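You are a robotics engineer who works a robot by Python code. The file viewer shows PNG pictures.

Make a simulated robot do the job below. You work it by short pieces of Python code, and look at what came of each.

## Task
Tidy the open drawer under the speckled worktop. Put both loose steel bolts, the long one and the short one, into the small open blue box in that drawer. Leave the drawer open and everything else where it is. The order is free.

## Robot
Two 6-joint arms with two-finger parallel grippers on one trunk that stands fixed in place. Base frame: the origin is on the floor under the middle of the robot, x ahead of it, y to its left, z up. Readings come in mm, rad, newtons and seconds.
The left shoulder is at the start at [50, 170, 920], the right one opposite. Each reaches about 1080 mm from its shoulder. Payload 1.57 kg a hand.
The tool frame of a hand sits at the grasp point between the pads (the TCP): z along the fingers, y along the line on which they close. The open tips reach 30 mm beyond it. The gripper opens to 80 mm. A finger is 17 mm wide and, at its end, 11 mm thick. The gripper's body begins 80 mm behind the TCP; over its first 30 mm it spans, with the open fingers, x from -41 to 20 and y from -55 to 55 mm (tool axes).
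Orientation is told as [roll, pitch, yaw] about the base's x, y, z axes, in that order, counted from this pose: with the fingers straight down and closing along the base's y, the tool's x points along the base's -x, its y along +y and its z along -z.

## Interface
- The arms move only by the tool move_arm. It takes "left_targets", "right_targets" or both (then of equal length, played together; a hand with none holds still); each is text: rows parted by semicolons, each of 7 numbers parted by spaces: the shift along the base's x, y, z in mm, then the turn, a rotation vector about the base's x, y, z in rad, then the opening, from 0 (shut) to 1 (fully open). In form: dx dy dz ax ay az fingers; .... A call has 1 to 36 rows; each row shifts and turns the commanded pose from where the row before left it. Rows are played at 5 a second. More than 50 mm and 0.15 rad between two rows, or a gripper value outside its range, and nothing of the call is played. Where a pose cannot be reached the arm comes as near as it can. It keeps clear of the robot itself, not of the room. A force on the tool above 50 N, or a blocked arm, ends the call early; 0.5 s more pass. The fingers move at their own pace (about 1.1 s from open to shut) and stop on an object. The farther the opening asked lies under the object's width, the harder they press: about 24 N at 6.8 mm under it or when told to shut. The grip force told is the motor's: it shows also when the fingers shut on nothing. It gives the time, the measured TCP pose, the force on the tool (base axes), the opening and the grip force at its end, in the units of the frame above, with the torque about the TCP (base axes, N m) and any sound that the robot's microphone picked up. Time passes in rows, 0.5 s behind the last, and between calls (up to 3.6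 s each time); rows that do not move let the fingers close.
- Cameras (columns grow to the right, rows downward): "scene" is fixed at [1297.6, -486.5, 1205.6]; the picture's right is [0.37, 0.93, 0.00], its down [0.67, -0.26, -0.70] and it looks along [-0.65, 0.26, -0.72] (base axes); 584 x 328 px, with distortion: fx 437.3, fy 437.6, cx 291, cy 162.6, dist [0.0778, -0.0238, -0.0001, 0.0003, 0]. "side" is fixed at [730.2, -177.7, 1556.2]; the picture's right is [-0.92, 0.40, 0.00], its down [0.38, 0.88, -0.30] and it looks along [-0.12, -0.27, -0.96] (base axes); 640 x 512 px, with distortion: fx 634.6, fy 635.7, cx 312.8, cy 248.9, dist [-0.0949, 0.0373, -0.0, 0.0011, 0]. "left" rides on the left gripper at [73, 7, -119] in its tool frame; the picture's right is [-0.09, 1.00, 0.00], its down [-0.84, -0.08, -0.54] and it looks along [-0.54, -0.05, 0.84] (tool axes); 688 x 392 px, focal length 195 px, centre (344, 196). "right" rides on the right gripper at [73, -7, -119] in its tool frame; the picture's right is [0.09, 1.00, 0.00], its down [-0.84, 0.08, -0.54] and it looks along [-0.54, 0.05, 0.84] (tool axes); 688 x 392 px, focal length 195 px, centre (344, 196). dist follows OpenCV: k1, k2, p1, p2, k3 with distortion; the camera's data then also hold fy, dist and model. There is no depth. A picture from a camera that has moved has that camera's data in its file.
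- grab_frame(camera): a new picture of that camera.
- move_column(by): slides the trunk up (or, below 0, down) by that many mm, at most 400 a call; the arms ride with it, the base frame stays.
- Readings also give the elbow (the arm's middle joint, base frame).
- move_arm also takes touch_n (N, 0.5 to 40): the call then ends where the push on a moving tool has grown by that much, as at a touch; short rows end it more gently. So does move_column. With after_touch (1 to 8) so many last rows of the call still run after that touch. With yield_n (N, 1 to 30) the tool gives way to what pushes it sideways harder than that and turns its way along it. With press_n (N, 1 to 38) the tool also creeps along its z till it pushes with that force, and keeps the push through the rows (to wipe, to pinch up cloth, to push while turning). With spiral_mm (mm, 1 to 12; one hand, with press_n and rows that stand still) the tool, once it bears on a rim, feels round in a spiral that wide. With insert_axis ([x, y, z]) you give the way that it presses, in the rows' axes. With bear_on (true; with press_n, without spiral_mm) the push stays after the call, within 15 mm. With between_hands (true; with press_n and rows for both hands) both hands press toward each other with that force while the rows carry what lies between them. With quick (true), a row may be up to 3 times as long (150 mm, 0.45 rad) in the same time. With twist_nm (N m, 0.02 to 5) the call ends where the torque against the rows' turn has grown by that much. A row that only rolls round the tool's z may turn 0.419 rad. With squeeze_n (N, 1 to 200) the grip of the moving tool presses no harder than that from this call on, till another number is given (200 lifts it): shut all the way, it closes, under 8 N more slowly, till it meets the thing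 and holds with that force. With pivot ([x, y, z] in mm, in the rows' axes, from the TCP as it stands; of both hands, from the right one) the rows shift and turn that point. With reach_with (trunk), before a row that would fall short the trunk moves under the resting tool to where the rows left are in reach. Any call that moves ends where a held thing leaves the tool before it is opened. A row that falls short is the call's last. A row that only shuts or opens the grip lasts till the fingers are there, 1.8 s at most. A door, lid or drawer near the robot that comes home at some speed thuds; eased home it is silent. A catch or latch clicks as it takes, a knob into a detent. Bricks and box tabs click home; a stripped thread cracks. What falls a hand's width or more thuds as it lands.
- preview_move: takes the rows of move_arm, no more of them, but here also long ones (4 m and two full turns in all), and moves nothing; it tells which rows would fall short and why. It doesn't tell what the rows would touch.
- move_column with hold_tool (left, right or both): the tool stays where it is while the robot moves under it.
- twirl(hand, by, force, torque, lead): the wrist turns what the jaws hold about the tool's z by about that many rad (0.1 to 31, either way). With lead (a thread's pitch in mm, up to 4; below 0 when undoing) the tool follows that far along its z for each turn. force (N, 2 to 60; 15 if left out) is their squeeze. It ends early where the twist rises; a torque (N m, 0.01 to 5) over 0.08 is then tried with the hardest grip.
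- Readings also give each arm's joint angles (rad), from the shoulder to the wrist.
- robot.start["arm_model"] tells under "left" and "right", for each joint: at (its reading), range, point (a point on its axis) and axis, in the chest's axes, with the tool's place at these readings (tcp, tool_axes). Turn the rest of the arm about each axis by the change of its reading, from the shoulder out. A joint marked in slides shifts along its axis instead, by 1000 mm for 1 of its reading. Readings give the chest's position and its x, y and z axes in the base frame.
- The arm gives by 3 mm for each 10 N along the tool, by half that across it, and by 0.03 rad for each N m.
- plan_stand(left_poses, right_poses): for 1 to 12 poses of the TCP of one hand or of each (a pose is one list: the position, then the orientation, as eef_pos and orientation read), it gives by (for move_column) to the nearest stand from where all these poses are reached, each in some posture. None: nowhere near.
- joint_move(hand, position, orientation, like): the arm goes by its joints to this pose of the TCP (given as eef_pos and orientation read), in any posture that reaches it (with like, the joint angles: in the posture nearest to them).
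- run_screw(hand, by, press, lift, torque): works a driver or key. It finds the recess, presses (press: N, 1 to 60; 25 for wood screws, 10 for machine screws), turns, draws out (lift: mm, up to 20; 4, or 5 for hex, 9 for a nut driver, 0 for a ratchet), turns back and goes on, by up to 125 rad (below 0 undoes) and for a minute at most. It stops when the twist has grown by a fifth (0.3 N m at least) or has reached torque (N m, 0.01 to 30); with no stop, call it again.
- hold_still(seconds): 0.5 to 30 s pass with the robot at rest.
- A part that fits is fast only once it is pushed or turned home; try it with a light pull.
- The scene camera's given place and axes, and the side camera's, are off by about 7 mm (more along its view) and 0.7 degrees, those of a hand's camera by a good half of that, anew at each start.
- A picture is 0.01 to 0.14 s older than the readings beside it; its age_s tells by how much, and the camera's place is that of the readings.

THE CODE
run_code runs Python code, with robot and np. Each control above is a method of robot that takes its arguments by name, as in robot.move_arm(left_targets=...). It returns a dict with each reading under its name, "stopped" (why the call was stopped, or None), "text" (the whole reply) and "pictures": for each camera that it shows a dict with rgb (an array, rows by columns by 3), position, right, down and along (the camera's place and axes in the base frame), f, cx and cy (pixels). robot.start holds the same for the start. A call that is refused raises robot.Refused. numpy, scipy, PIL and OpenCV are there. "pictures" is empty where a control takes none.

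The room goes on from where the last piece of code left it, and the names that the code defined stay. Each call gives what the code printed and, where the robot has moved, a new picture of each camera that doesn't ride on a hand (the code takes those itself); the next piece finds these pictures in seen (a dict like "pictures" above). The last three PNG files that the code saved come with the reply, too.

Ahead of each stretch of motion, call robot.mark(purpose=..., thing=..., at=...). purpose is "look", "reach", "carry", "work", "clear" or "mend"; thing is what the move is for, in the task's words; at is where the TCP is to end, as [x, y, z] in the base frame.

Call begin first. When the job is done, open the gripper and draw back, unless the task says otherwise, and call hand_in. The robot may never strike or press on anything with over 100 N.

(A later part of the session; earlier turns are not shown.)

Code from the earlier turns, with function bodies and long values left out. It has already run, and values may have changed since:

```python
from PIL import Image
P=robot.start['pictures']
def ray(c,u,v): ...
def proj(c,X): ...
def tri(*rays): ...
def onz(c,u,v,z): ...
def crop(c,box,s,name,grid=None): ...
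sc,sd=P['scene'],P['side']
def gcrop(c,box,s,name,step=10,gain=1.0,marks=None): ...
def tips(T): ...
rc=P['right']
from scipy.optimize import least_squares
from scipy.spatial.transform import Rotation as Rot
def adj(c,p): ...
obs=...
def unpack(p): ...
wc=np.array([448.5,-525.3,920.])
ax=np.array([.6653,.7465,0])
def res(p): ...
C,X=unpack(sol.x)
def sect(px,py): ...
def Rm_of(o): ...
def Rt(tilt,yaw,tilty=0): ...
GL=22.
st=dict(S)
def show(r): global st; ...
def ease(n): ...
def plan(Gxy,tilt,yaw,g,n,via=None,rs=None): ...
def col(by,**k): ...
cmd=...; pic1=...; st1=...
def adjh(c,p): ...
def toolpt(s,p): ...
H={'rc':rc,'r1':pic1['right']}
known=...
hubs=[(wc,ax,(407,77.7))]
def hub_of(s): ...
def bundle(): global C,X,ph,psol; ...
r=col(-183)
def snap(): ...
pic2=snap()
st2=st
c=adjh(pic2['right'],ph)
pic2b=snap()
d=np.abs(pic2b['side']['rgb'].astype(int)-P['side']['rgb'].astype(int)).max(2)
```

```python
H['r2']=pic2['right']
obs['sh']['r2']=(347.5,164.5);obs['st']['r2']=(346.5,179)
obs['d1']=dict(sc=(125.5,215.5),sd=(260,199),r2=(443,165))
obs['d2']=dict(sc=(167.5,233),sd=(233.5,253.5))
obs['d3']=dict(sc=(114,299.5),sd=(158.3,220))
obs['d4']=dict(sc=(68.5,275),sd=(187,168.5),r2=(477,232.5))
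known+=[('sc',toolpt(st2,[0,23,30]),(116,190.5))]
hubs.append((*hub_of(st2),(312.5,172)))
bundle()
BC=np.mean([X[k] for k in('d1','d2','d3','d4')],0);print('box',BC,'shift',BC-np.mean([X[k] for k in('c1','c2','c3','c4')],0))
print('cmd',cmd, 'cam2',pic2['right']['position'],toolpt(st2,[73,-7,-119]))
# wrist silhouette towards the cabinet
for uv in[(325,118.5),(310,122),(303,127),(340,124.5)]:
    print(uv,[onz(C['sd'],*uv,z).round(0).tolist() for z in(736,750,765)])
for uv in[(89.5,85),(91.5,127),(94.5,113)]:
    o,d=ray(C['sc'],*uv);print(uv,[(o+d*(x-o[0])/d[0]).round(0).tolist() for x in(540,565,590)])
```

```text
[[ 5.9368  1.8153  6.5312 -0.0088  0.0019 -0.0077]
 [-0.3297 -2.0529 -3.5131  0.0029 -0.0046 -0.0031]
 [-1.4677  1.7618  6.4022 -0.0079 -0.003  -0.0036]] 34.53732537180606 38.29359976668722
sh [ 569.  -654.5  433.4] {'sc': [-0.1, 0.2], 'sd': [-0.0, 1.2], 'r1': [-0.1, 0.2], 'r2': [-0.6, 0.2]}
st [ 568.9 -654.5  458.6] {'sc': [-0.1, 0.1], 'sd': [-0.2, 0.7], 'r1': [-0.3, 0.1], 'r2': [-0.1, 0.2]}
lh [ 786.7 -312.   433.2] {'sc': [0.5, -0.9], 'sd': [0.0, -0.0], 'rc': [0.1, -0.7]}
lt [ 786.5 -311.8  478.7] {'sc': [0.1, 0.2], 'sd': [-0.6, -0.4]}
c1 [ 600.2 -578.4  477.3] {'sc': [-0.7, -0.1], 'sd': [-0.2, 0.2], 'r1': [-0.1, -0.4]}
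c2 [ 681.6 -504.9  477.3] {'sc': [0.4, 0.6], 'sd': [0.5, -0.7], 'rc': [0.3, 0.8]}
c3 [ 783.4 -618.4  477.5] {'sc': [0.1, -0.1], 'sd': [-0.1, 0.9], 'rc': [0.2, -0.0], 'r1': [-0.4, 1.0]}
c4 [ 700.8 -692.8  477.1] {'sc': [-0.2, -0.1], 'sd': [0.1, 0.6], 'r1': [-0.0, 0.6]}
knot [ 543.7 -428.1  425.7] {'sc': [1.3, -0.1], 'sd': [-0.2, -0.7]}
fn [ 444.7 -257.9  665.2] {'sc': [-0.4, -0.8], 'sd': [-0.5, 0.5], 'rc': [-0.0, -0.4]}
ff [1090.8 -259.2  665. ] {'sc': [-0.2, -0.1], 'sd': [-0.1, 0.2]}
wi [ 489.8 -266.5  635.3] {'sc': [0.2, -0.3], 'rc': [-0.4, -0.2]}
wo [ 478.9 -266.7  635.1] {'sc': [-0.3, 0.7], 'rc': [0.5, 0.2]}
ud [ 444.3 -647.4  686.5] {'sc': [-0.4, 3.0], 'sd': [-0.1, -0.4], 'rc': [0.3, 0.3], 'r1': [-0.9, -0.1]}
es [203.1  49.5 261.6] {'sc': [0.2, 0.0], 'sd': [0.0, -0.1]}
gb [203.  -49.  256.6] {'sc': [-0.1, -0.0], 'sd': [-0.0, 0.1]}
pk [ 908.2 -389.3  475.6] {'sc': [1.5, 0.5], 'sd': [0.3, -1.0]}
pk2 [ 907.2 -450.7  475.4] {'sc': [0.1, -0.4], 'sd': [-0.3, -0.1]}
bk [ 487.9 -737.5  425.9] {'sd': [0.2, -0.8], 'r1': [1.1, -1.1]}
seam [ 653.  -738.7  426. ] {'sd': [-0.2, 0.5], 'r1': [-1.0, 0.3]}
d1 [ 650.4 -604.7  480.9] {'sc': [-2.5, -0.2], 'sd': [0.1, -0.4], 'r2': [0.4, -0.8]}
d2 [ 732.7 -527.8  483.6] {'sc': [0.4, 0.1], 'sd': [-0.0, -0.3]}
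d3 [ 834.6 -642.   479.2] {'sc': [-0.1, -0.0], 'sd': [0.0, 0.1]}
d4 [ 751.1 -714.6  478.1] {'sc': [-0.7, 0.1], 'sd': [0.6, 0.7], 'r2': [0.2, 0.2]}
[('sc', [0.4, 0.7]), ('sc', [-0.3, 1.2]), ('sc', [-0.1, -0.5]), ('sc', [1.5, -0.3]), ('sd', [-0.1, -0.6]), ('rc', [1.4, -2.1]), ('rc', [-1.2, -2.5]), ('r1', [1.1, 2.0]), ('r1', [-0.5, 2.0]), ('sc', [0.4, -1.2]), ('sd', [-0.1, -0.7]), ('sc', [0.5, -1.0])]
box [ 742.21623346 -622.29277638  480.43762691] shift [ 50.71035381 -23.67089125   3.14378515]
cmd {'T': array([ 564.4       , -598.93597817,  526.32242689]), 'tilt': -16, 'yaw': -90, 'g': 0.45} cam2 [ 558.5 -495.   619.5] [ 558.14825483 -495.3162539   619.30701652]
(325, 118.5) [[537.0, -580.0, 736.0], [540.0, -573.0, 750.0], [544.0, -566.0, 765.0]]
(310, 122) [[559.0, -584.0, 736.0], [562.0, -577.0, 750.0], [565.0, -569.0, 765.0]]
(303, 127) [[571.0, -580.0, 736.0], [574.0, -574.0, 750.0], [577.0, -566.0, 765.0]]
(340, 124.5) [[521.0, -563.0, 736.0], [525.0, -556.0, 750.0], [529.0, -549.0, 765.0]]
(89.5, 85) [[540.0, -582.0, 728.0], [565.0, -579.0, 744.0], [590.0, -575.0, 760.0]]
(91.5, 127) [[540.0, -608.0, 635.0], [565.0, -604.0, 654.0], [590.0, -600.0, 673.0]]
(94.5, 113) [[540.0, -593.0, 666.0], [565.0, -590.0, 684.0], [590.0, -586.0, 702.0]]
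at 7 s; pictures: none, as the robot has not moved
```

```python
txt,new,rows,poses=plan((568.8,-654.5),-16,-90,.45,5)
pv=robot.preview_move(right_targets=txt);print(pv['text'])
Gz=cmd['T'][2]-1-GL*np.cos(np.radians(16));dz=449.5-Gz;print(dz)
robot.mark(purpose='reach',thing='short steel bolt',at=(new['T']+[0,0,dz]).round().tolist())
r=robot.move_arm(right_targets=txt);cmd=new;show(r)
if r['stopped'] is None:
    r=col(dz,touch_n=8)
pic3=snap();st3=st
c=adjh(pic3['right'],ph)
gcrop(pic3['right'],(270,120,430,260),8,'a.png',step=10,gain=1.4,marks=proj(c,np.array([X['sh'],X['st'],toolpt(st,[0,0,GL])])))
gcrop(pic3['scene'],(30,50,230,260),6,'b.png',step=10,gain=1.6)
```

```text
every row is in reach
-54.67466958292698
stopped None t 7.9 TCP [ 571.2 -649.7  524.6] ori [-0.001, -0.277, -1.574] G [ 571.2 -655.7  503.4] wrist [ 571.6 -589.5  736.2]
  F [0.0, -0.1, 1.5] tq [0.01, 0.03, -0.01] w 36.2 gf 0.2 q [0.679, 0.0, 0.162, 0.106, -0.218, -1.398, 0.915] left [792.8, 169.9, 515.8] []
stopped None t 12.0 TCP [ 568.2 -649.4  469.9] ori [0.0, -0.279, -1.576] G [ 568.2 -655.5  448.8] wrist [ 568.5 -588.8  681.4]
  F [-0.4, 0.0, 0.3] tq [-0.02, 0.0, -0.01] w 36.2 gf 0.1 q [0.679, 0.0, 0.161, 0.106, -0.218, -1.398, 0.915] left [792.3, 170.5, 462.8] []
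at 12 s; pictures: scene, side, a.png, b.png
```

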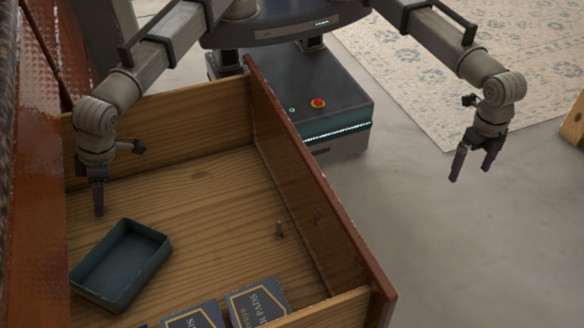

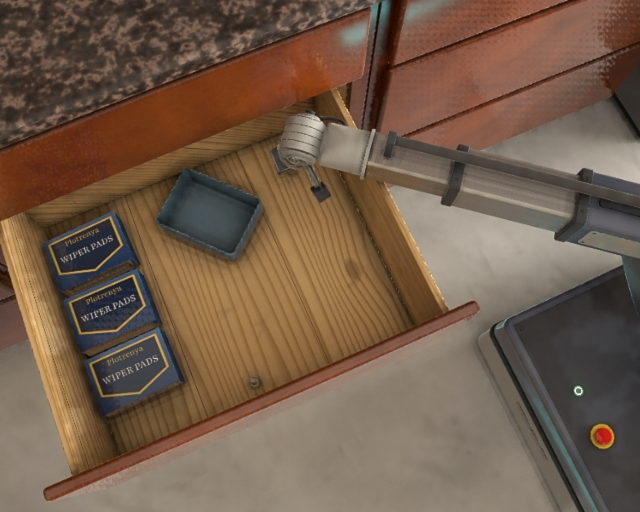

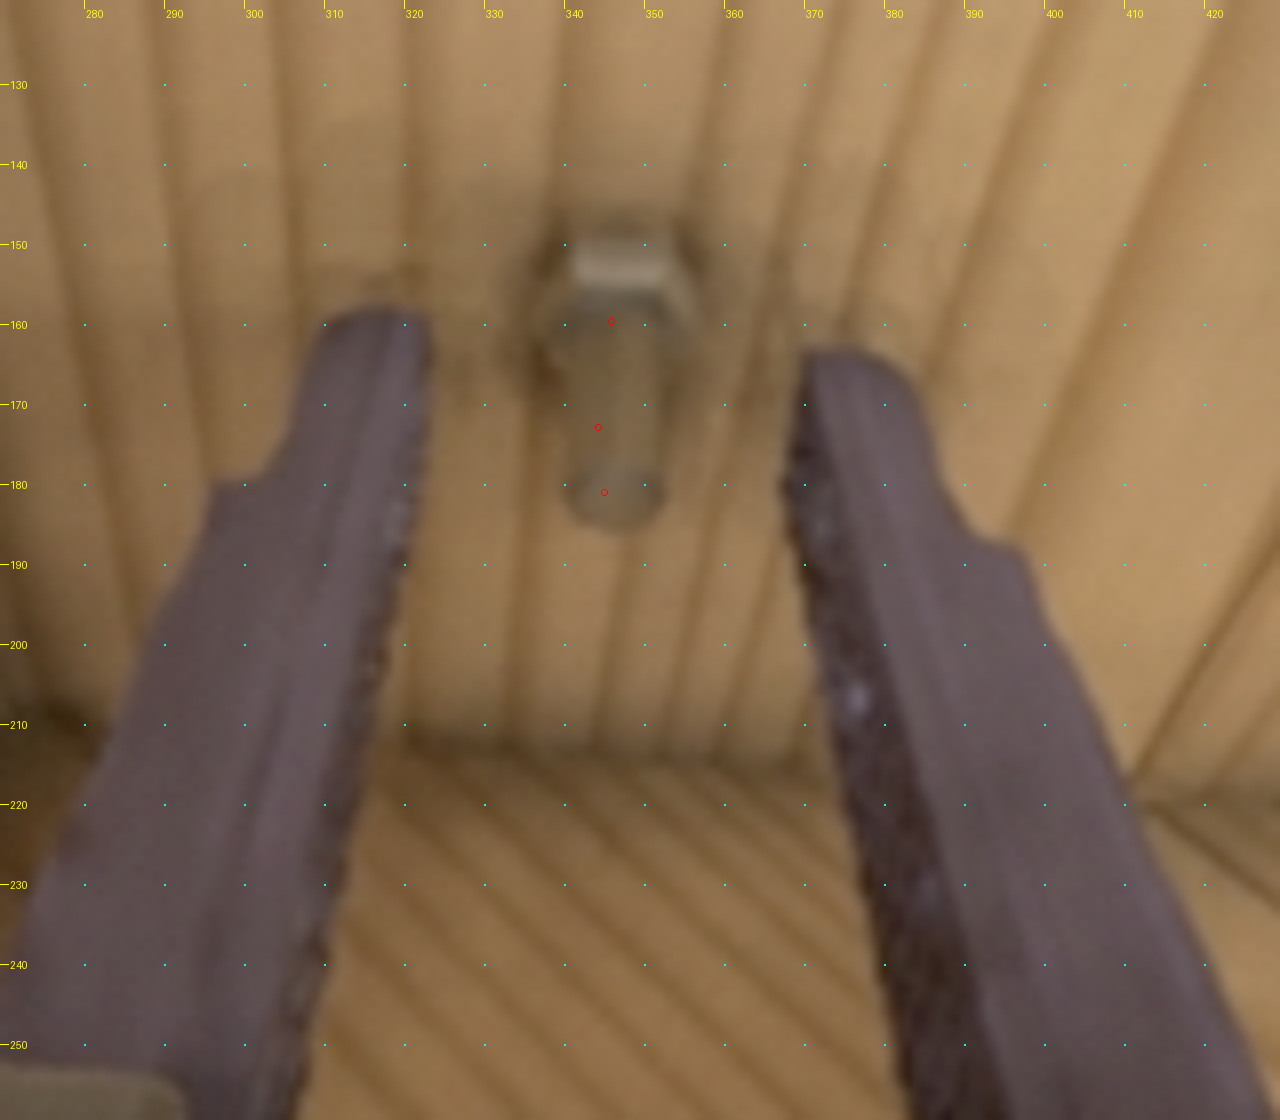

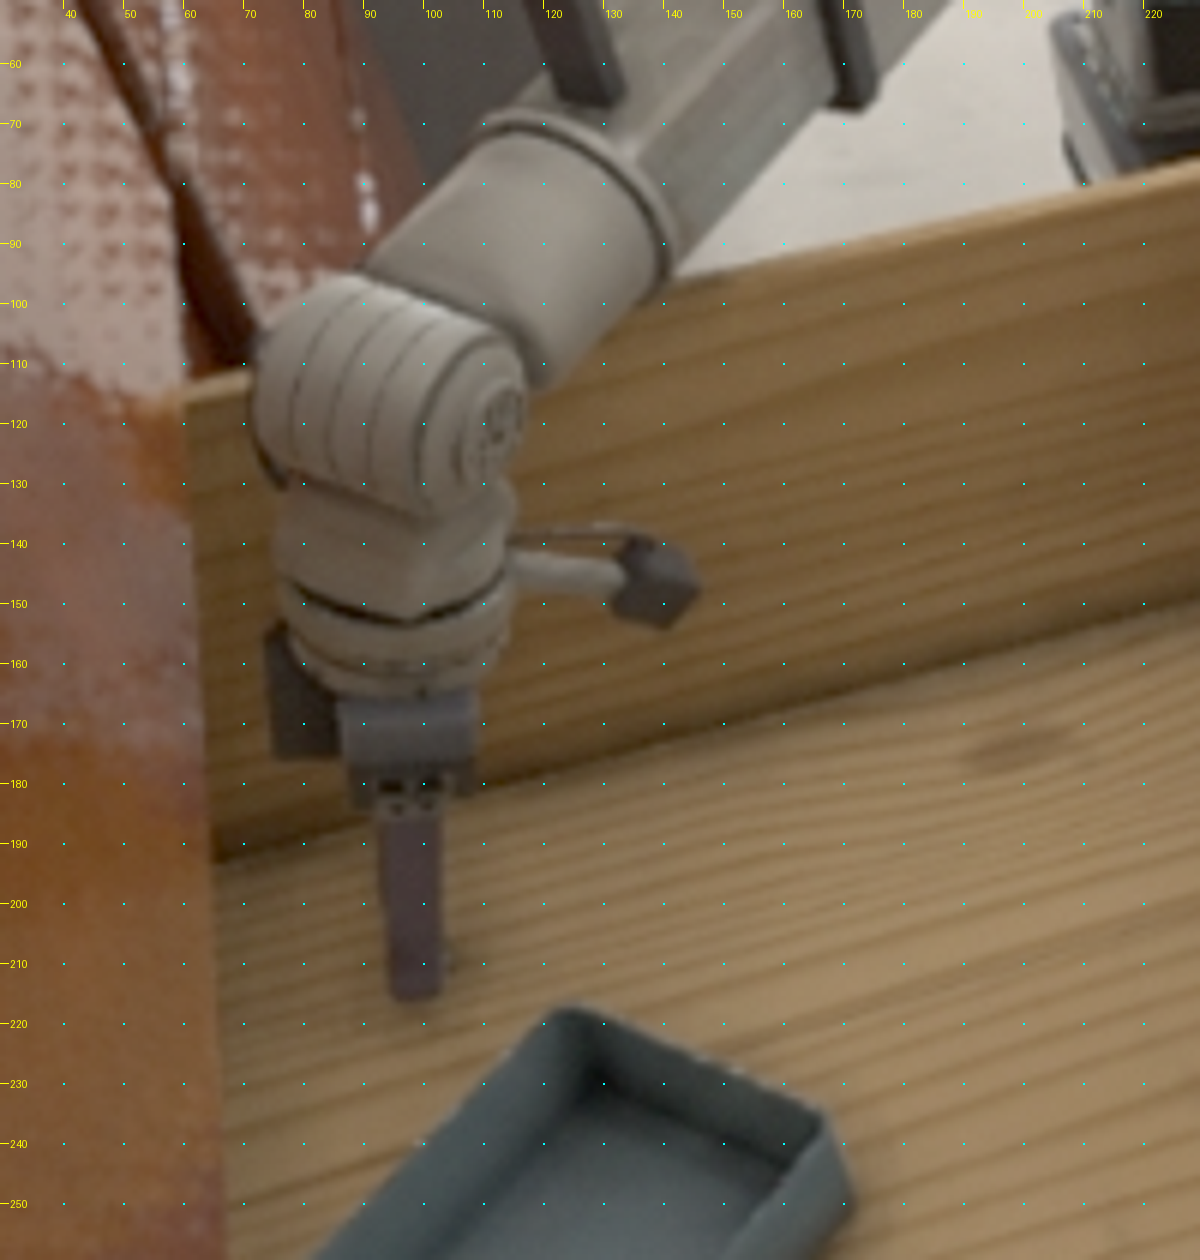

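```python
r=robot.move_arm(right_targets="0 0 0 0 0 0 0");cmd['g']=0;show(r)
if 5<r['right_grip_width']<14:
    robot.mark(purpose='carry',thing='short steel bolt',at=(cmd['T']+[0,0,64]).round().tolist())
    r=col(64)
pic4=snap();st4=st
c=adjh(pic4['right'],ph)
gcrop(pic4['right'],(270,40,688,280),4,'a.png',step=10,gain=1.4,marks=proj(c,np.array([X['d1'],X['d2'],X['d3'],X['d4'],toolpt(st,[0,0,GL])])))
gcrop(pic4['scene'],(50,150,200,328),7,'b.png',step=10,gain=1.6)
gcrop(pic4['side'],(140,150,290,280),8,'c.png',step=10,gain=1.3)
```

```text
stopped None t 13.0 TCP [ 568.5 -649.7  469.8] ori [0.002, -0.276, -1.573] G [ 568.5 -655.7  448.6] wrist [ 568.2 -589.7  681.5]
  F [-0.1, 0.0, -0.3] tq [0.03, 0.02, -0.01] w 8.7 gf 23.9 q [0.679, 0.0, 0.161, 0.106, -0.218, -1.398, 0.913] left [792.3, 170.5, 462.7] []
stopped None t 14.3 TCP [ 571.2 -649.8  531.7] ori [0.002, -0.278, -1.573] G [ 571.2 -655.8  510.5] wrist [ 570.9 -589.4  743.3]
  F [-0.4, -0.4, -0.2] tq [-0.01, 0.01, 0.01] w 8.7 gf 23.7 q [0.677, 0.0, 0.161, 0.106, -0.22, -1.398, 0.915] left [792.5, 170.2, 526.0] []
at 14 s; pictures: scene, side, a.png, b.png, c.png
```

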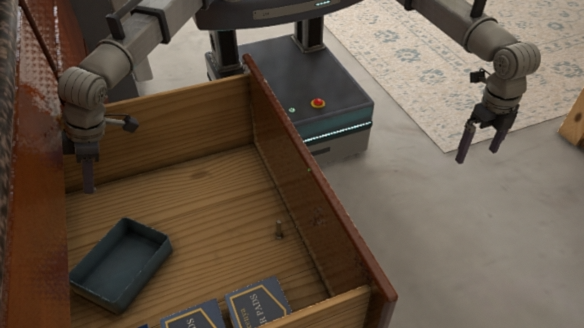

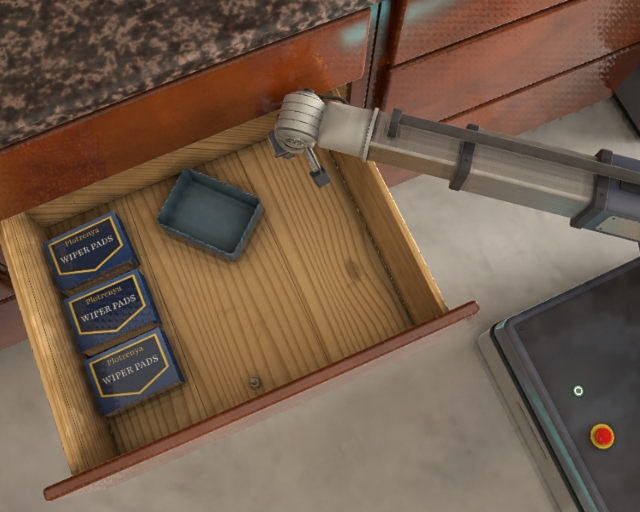

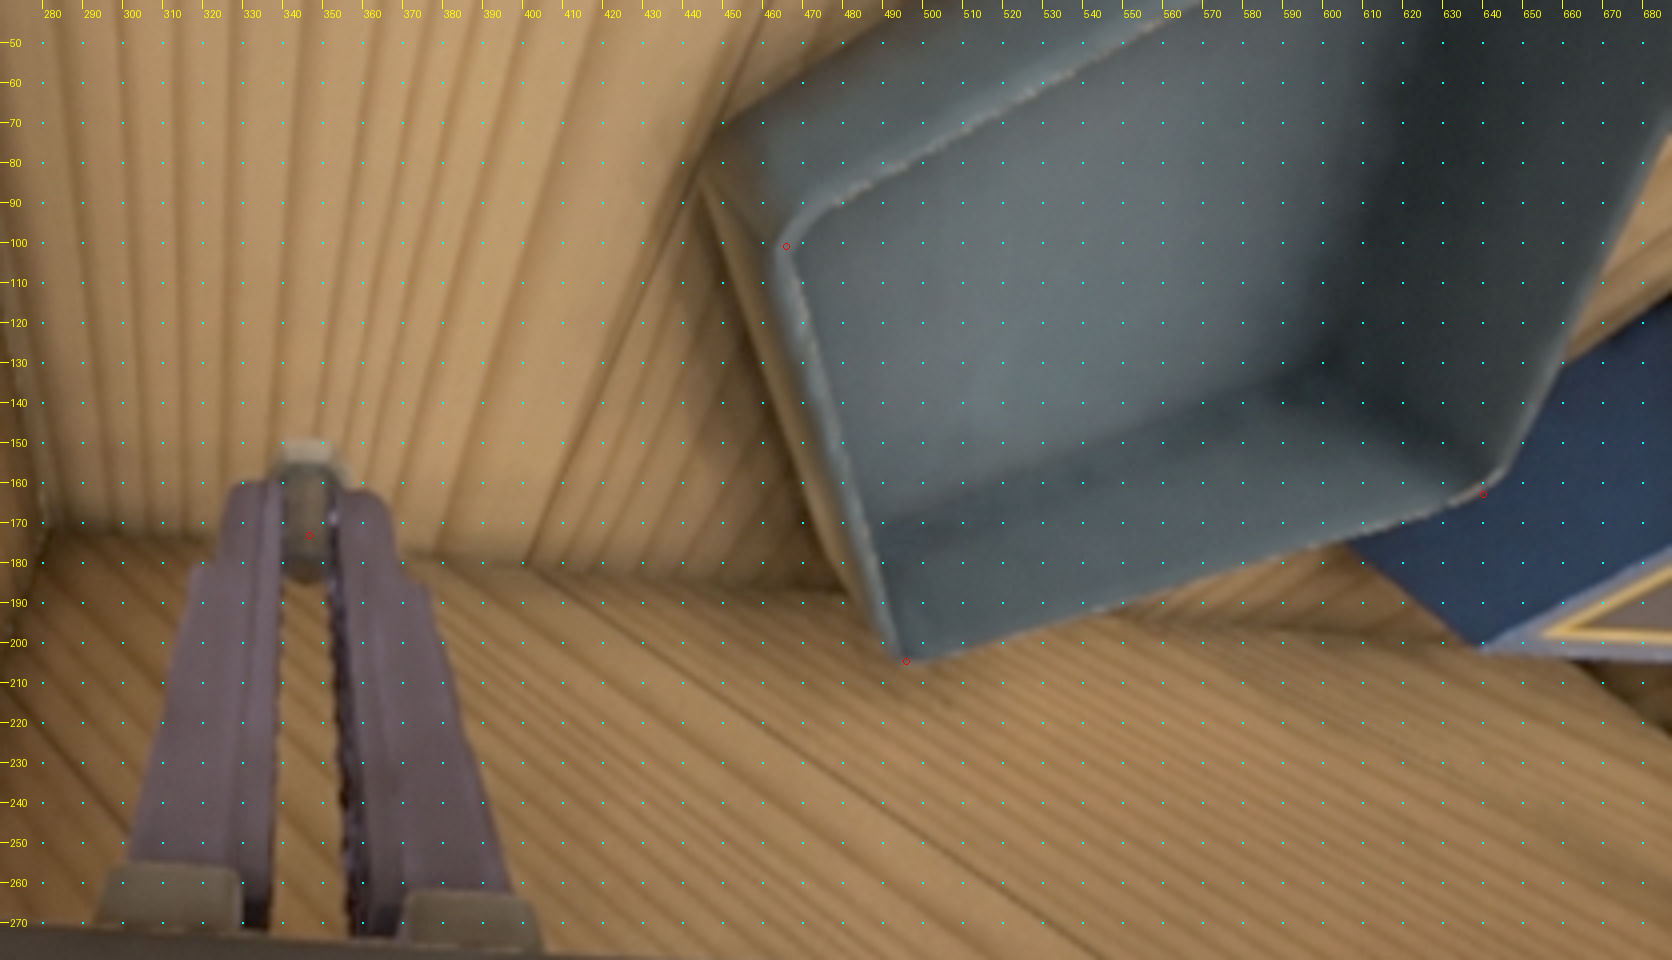

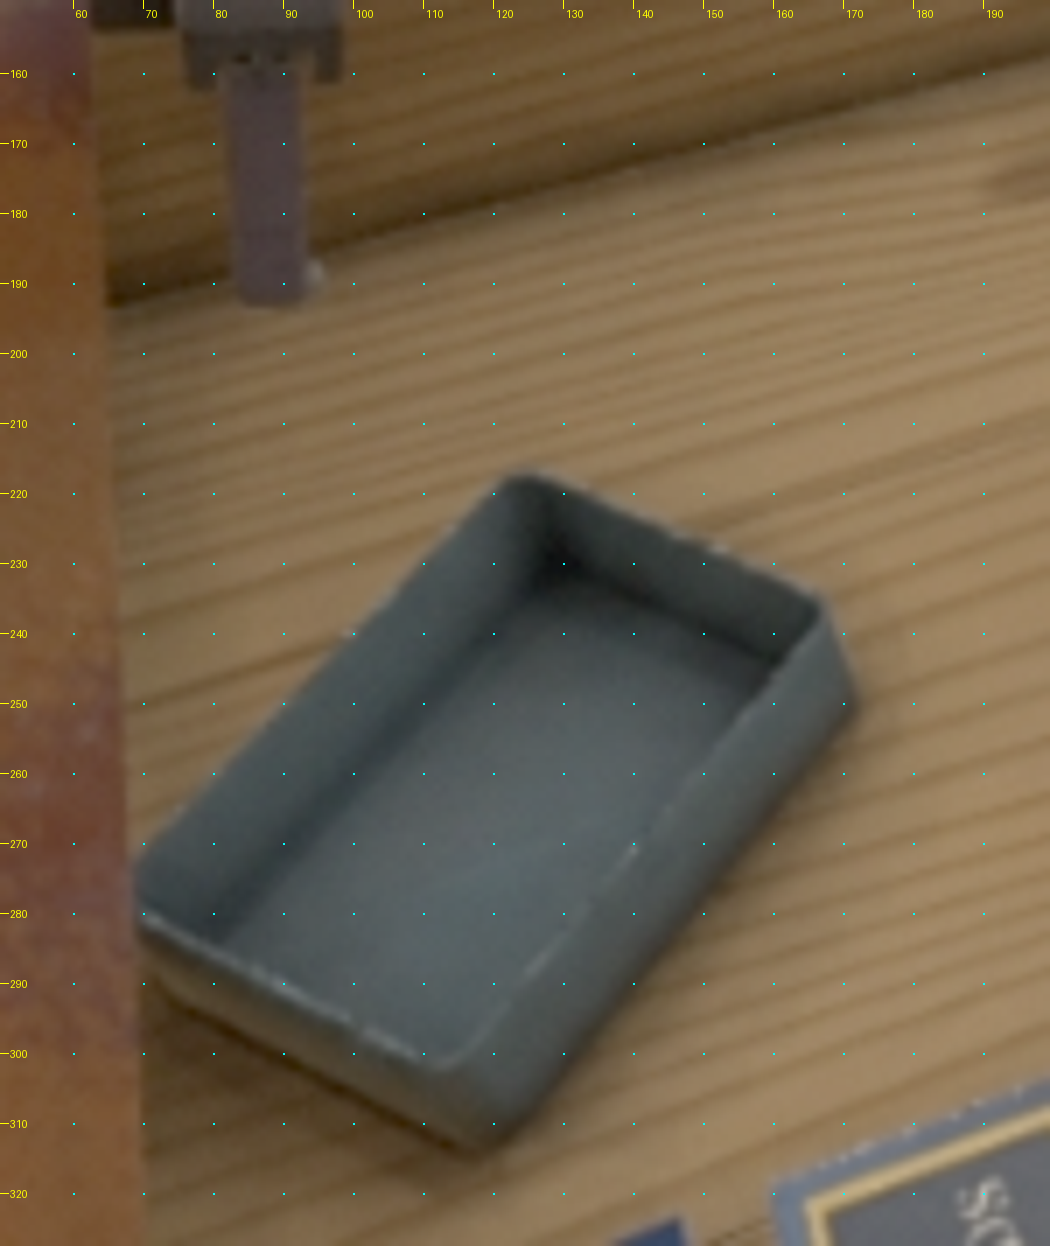

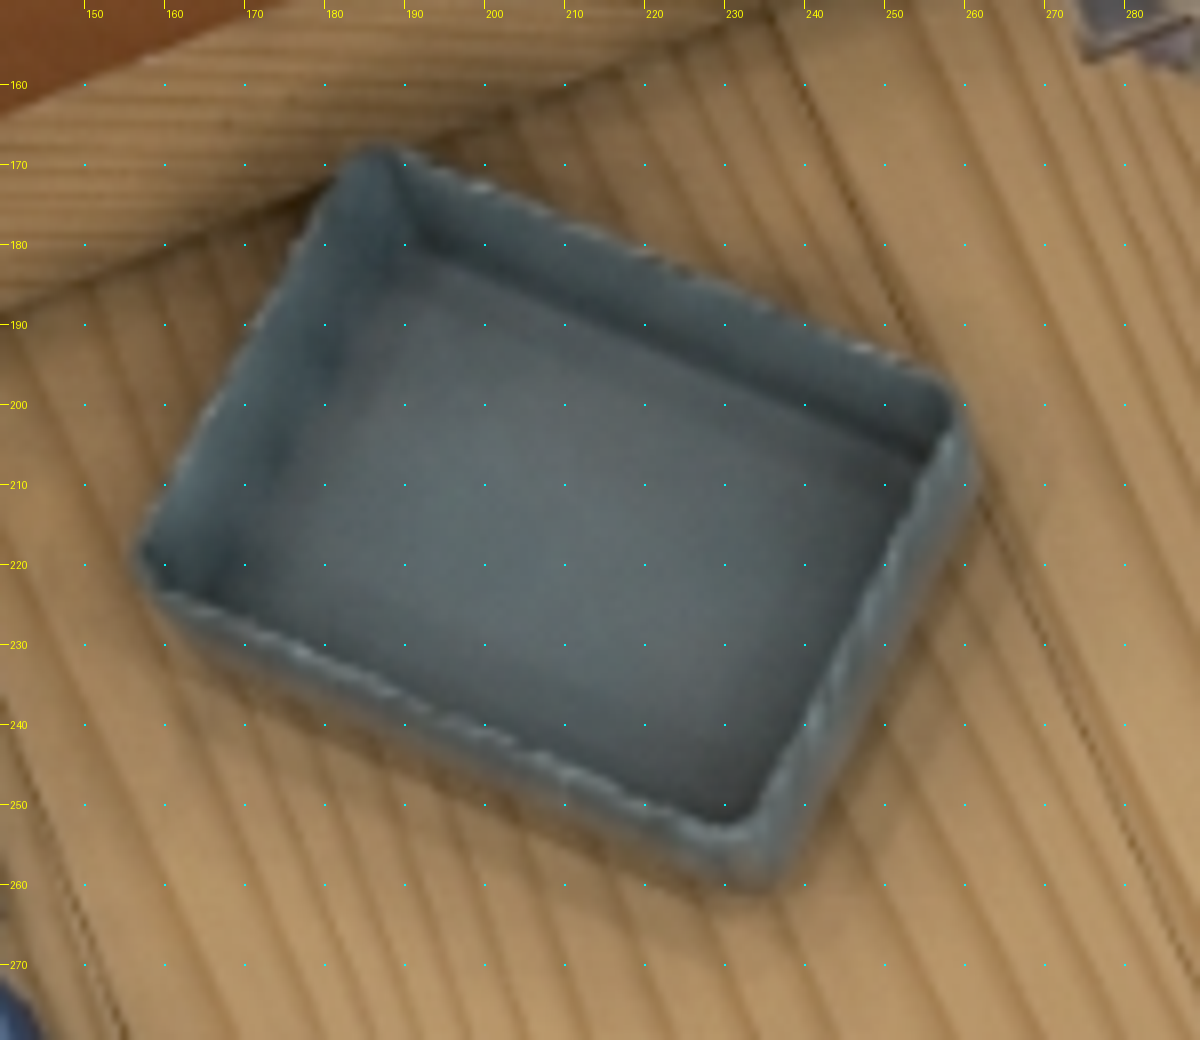

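```python
txt,new,rows,poses=plan((768,-643),-16,-90,0,9,via=np.array([0,8.]))
pv=robot.preview_move(right_targets=txt);print(pv['text'],np.linalg.norm(rows[:,:3],axis=1).max())
assert 'every row' in pv['text']
robot.mark(purpose='carry',thing='short steel bolt',at=(new['T']+[0,0,-61]).round().tolist())
r=robot.move_arm(right_targets=txt);cmd=new;show(r)
pic5=snap();st5=st
c=adjh(pic5['right'],ph)
gcrop(pic5['right'],(170,0,520,280),4,'a.png',step=10,gain=1.4,marks=proj(c,np.array([X['d1'],X['d2'],X['d3'],X['d4'],[768,-643,429]])))
```

```text
every row is in reach 28.773509917449996
stopped None t 16.3 TCP [ 713.8 -632.9  533.6] ori [0.002, -0.278, -1.573] G [ 713.8 -638.9  512.4] wrist [ 713.5 -572.5  745.2]
  F [-0.4, 0.3, -0.5] tq [0.01, 0.0, 0.0] w 8.7 gf 23.9 q [0.545, 0.0, 0.215, 0.162, -0.239, -1.428, 1.045] left [792.6, 170.4, 525.9] []
at 16 s; pictures: scene, side, a.png
```

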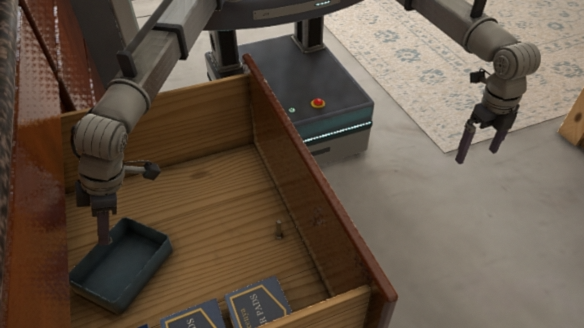

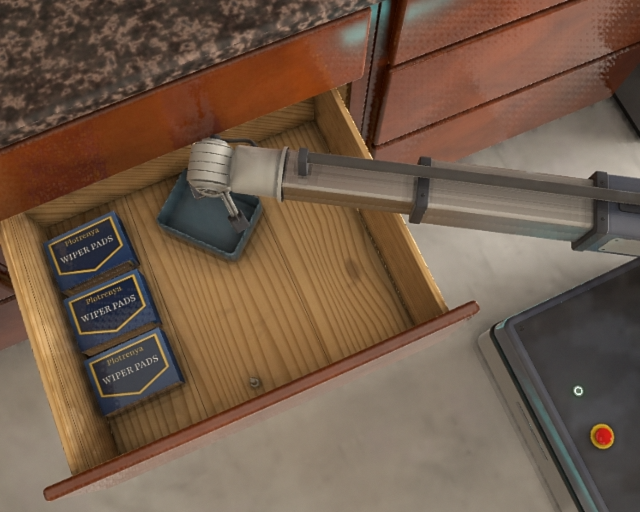

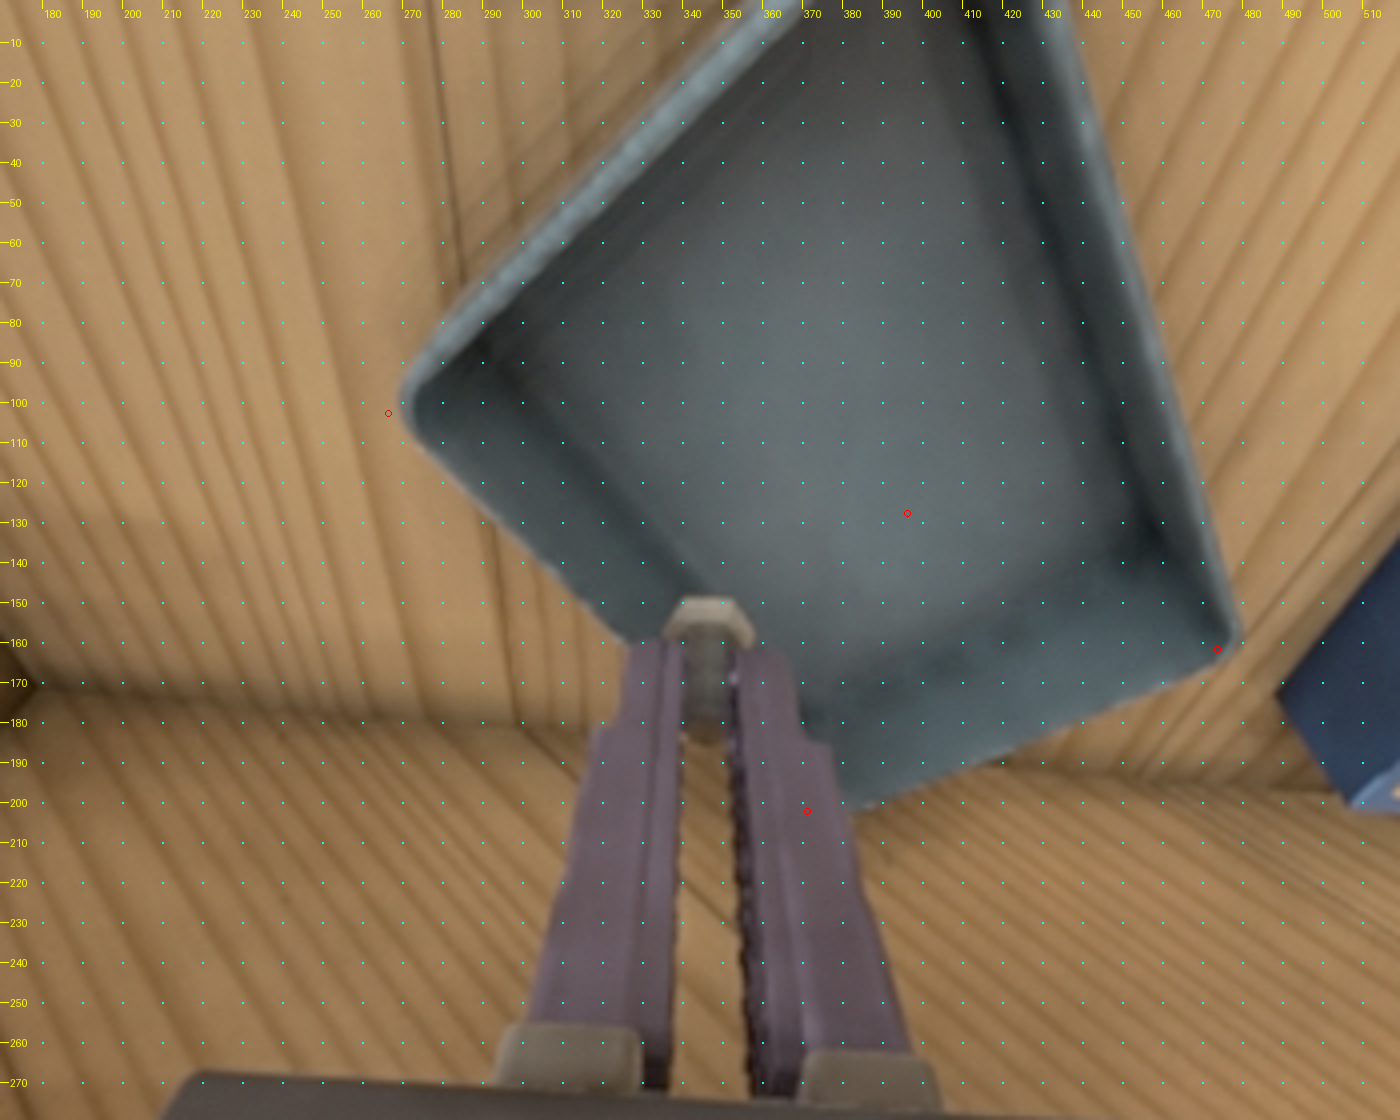

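```python
print(r['text']);print(rows.round(2));print(np.cumsum(rows[:,:3],0).round(1)+toolpt(st4,[0,0,0]))
print({k:v for k,v in r.items() if k not in('text','pictures')}.keys())
p=robot.grab_frame(camera='right');print(p['text'],p['pictures']['right']['position'],pic5['right']['position'])
print(robot.preview_move(right_targets="27 -2 0 0 0 0 0; 27 -2 0 0 0 0 0")['text'])
```

```text
time_s: 16.3
left_eef_pos: [792.6, 170.4, 525.9]
left_orientation: [0.0, 0.003, 0.0]
left_wrist_force: [-0.1, 0.5, 0.2]
left_torque: [0.0, 0.02, 0.0]
left_grip_width: 80.0
left_grasp_force: 0.1
left_joint angles: [0.0, 0.0, 0.159, 0.185, 0.0, -1.571, 0.0]
left_elbow: [693.0, 167.0, 747.7]
right_eef_pos: [713.8, -632.9, 533.6]
right_orientation: [0.002, -0.278, -1.573]
right_wrist_force: [-0.4, 0.3, -0.5]
right_torque: [0.01, 0.0, 0.0]
right_grip_width: 8.7
right_grasp_force: 23.9
right_joint angles: [0.545, 0.0, 0.215, 0.162, -0.239, -1.428, 1.045]
right_elbow: [626.5, -522.0, 747.5]
right hand out of reach, approached as far as the arm can: row 7 (row 7: the arm can't take that pose from this posture; short by 29.0 mm and 0.0 rad)
right joints allow a turn about the tool's z of: [1.92, -4.014]
trunk travel left (down, up): [-252.0, 718.0]
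chest position: [0.5, 0.9, 746.1]
chest axes: [[1.0, 0.0001, -0.0009], [-0.0001, 1.0, 0.0006], [0.0009, -0.0006, 1.0]]
[[ 9.49  2.    0.    0.    0.    0.    0.  ]
 [18.97  3.56  0.    0.    0.    0.    0.  ]
 [28.46  4.26  0.    0.    0.    0.    0.  ]
 [28.46  2.95  0.    0.    0.    0.    0.  ]
 [28.46  1.64  0.    0.    0.    0.    0.  ]
 [28.46  0.34  0.    0.    0.    0.    0.  ]
 [28.46 -0.97  0.    0.    0.    0.    0.  ]
 [18.97 -1.37  0.    0.    0.    0.    0.  ]
 [ 9.49 -0.9   0.    0.    0.    0.    0.  ]]
[[ 580.7 -647.8  531.7]
 [ 599.7 -644.2  531.7]
 [ 628.1 -640.   531.7]
 [ 656.6 -637.   531.7]
 [ 685.  -635.4  531.7]
 [ 713.5 -635.1  531.7]
 [ 741.9 -636.   531.7]
 [ 760.9 -637.4  531.7]
 [ 770.4 -638.3  531.7]]
dict_keys(['stopped', 'time_s', 'left_eef_pos', 'left_orientation', 'left_wrist_force', 'left_torque', 'left_grip_width', 'left_grasp_force', 'left_joint angles', 'left_elbow', 'right_eef_pos', 'right_orientation', 'right_wrist_force', 'right_torque', 'right_grip_width', 'right_grasp_force', 'right_joint angles', 'right_elbow', 'right hand out of reach, approached as far as the arm can', "right joints allow a turn about the tool's z of", 'trunk travel left (down, up)', 'chest position', 'chest axes'])
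taken [ 707.8 -528.8  629.6] [ 707.8 -528.8  629.6]
every row is in reach
at 16 s; pictures: scene, side
```

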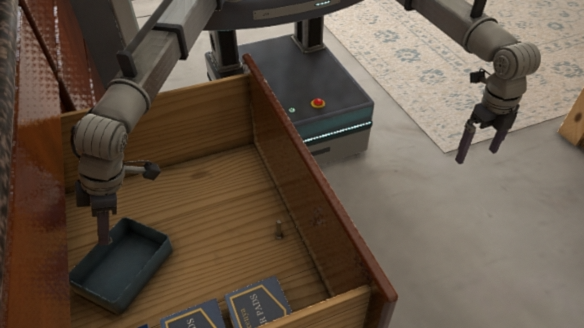

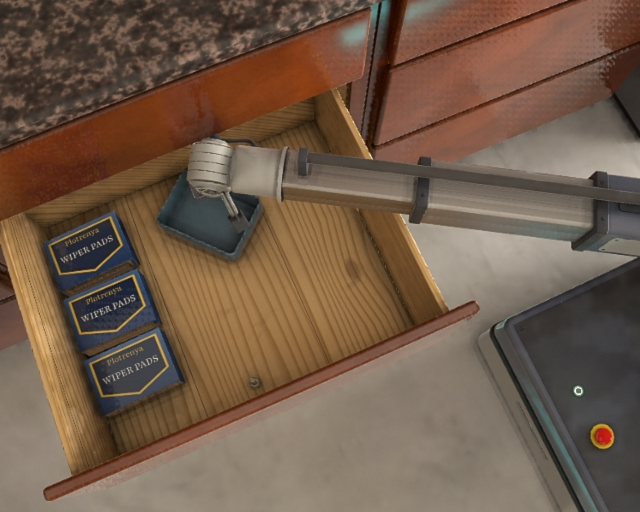

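```python
def short(r): return [l for l in r['text'].split('\n') if 'reach' in l or 'sound' in l or 'short' in l or 'touch' in l]
cmd['T']=cmd['T']-rows[6:,:3].sum(0)+[1,0,0]
def go(Gxy,tilt,yaw,g,n,via=None,mark=None,dz=0,**k):
    global cmd
    txt,new,rows,poses=plan(Gxy,tilt,yaw,g,n,via)
    pv=robot.preview_move(right_targets=txt);print(pv['text'],np.linalg.norm(rows[:,:3],axis=1).max().round(1),np.linalg.norm(rows[:,3:6],axis=1).max().round(3))
    assert 'every row' in pv['text']
    if mark: robot.mark(purpose=mark[0],thing=mark[1],at=(new['T']+[0,0,dz]).round().tolist())
    r=robot.move_arm(right_targets=txt,**k);cmd=new;show(r);print(short(r))
    ok=r['stopped'] is None and np.linalg.norm(np.array(r['right_eef_pos'])-new['T'])<6
    return ok
ok=go((766,-642),-16,-90,0,5,mark=('carry','short steel bolt'),dz=-61)
if ok:
    r=col(-61,touch_n=4);print(short(r))
pic6=snap();st6=st
c=adjh(pic6['right'],ph)
gcrop(pic6['right'],(170,0,520,280),4,'a.png',step=10,gain=1.4,marks=proj(c,np.array([X['d1'],X['d2'],X['d3'],X['d4'],[766,-642,429]])))
gcrop(pic6['scene'],(50,150,200,328),7,'b.png',step=10,gain=1.6)
```

```text
every row is in reach 18.0 0.0
stopped None t 17.7 TCP [ 766.3 -637.4  533.5] ori [-0.003, -0.278, -1.574] G [ 766.2 -643.4  512.3] wrist [ 767.2 -577.   745.1]
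  F [-0.3, 0.3, -0.6] tq [-0.01, 0.0, -0.03] w 8.7 gf 23.8 q [0.517, 0.0, 0.237, 0.187, -0.244, -1.435, 1.073] left [792.6, 170.2, 525.9] []
[]
stopped the force on the tool changed by as much as was asked; the commanded pose is now the measured one t 22.1 TCP [ 766.5 -638.4  474.1] ori [0.001, -0.277, -1.573] G [ 766.5 -644.4  452.9] wrist [ 766.4 -578.2  685.7]
  F [0.7, 0.4, -0.2] tq [0.05, -0.01, -0.04] w 8.7 gf 23.6 q [0.517, 0.0, 0.237, 0.187, -0.243, -1.436, 1.073] left [791.6, 170.2, 466.4] []
[]
at 22 s; pictures: scene, side, a.png, b.png
```

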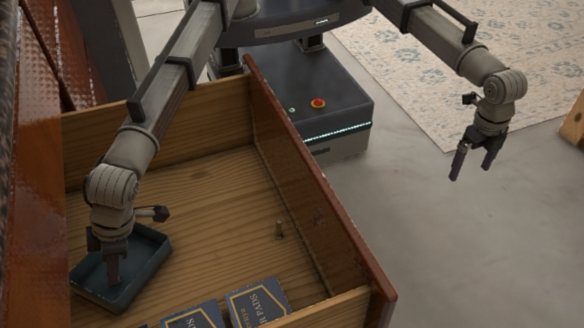

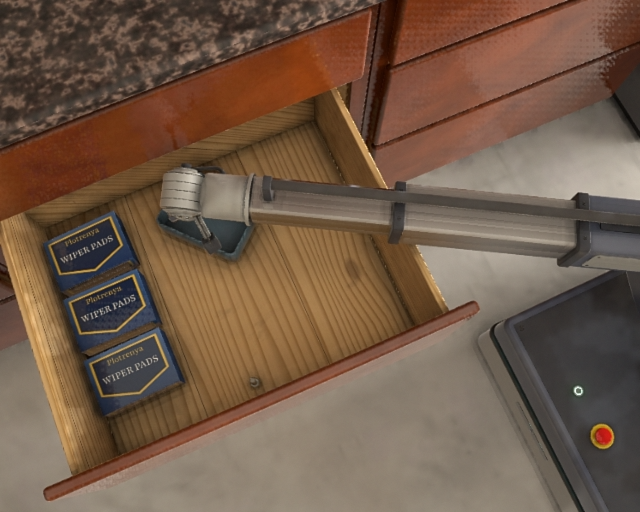

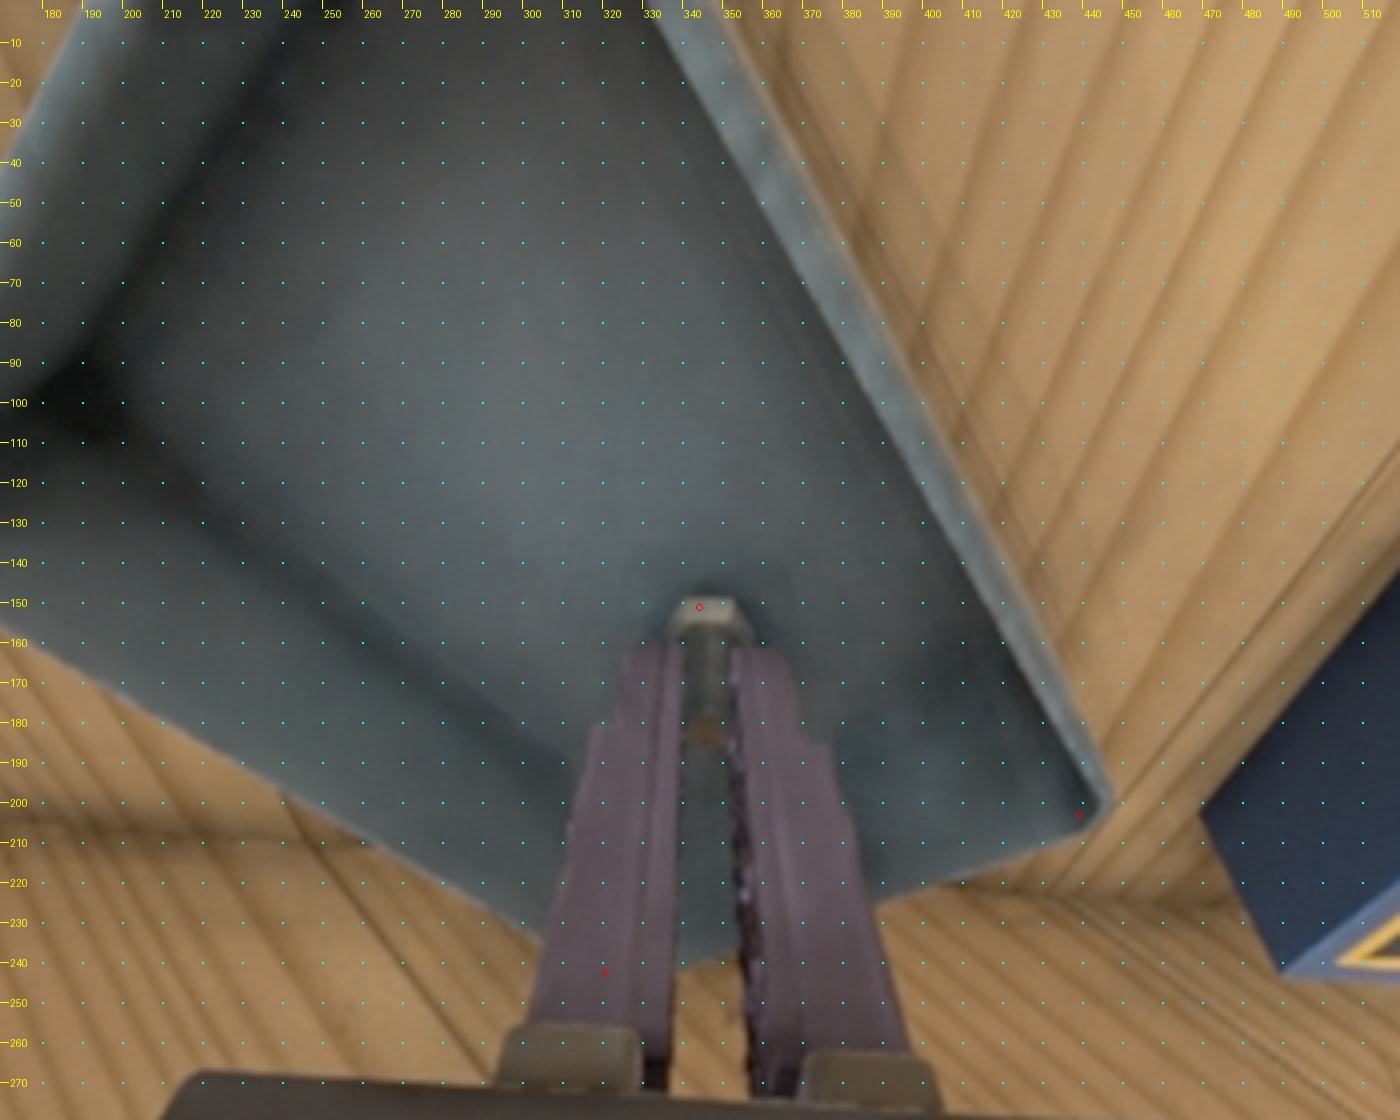

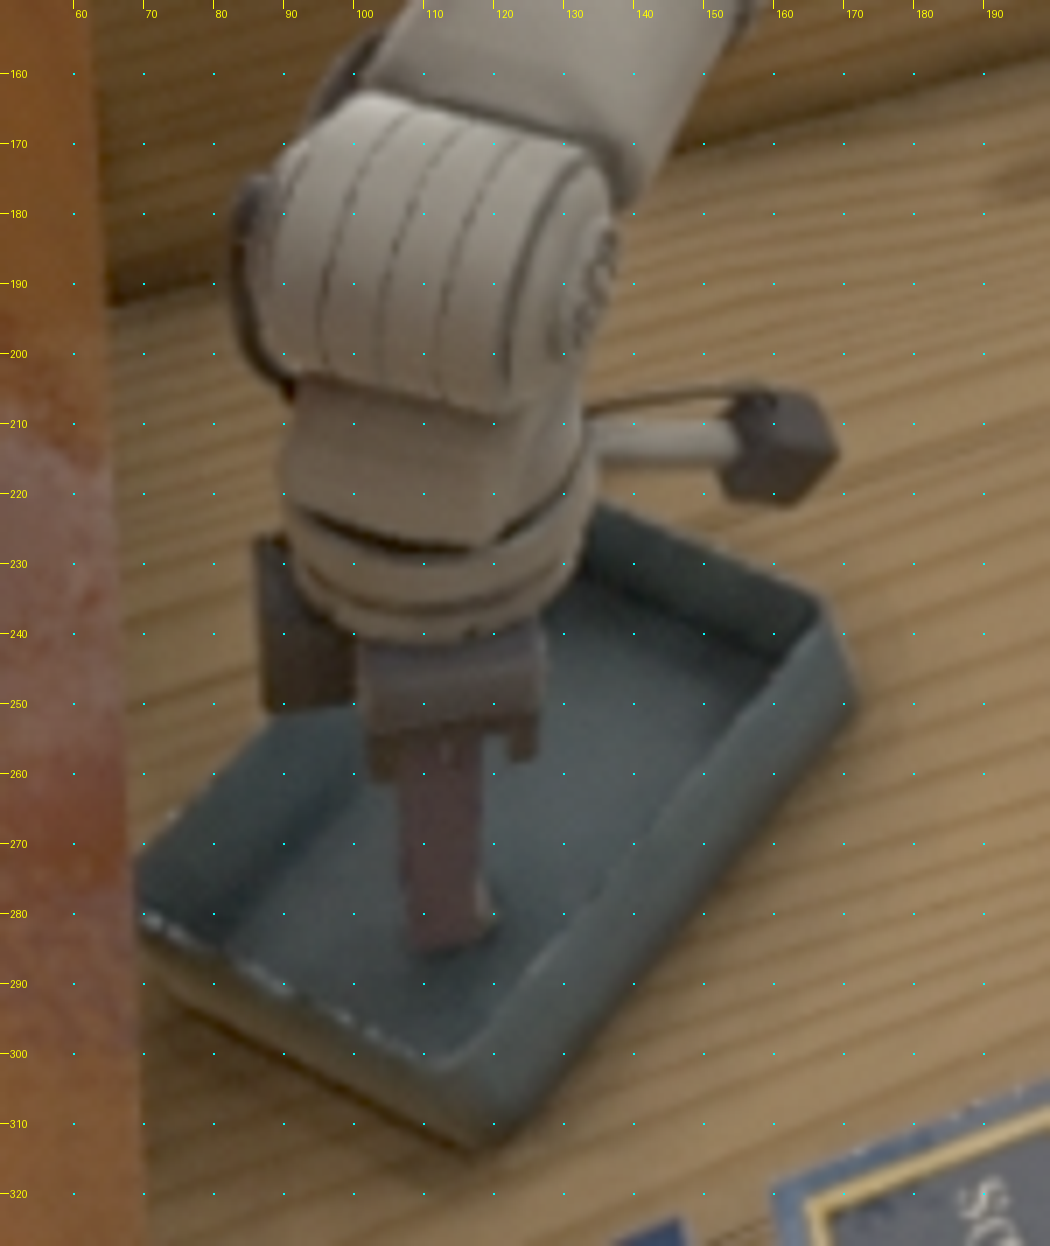

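```python
robot.mark(purpose='clear',thing='short steel bolt',at=(np.array(st['right_eef_pos'])+[0,0,60]).round().tolist())
r=robot.move_arm(right_targets="0 0 0 0 0 0 0.42");cmd['g']=.42;show(r)
r=col(60);print(short(r))
pic7=snap();st7=st
print(cmd)
c=adjh(pic7['right'],ph)
gcrop(pic7['right'],(170,0,520,280),4,'a.png',step=10,gain=1.4)
gcrop(pic6['scene'],(110,0,280,170),8,'b.png',step=10,gain=1.6)
gcrop(pic6['side'],(340,150,640,290),6,'c.png',step=10,gain=1.3)
```

```text
stopped None t 23.1 TCP [ 766.  -638.4  474.1] ori [-0.001, -0.277, -1.573] G [ 766.  -644.4  452.9] wrist [ 766.4 -578.2  685.7]
  F [0.3, 1.1, -0.7] tq [0.02, -0.01, -0.03] w 33.6 gf 0.0 q [0.517, 0.0, 0.237, 0.187, -0.243, -1.436, 1.073] left [792.0, 169.9, 466.5] []
stopped None t 24.4 TCP [ 766.3 -637.   532.6] ori [-0.001, -0.277, -1.573] G [ 766.3 -643.   511.4] wrist [ 766.7 -576.8  744.2]
  F [0.2, 0.1, 0.7] tq [-0.01, -0.02, 0.02] w 33.6 gf 0.0 q [0.517, 0.0, 0.237, 0.187, -0.243, -1.436, 1.073] left [792.8, 169.6, 526.2] []
[]
{'T': array([ 766.        , -635.93597817,  534.92242689]), 'tilt': -16, 'yaw': -90, 'g': 0.42}
at 24 s; pictures: scene, side, a.png, b.png, c.png
```

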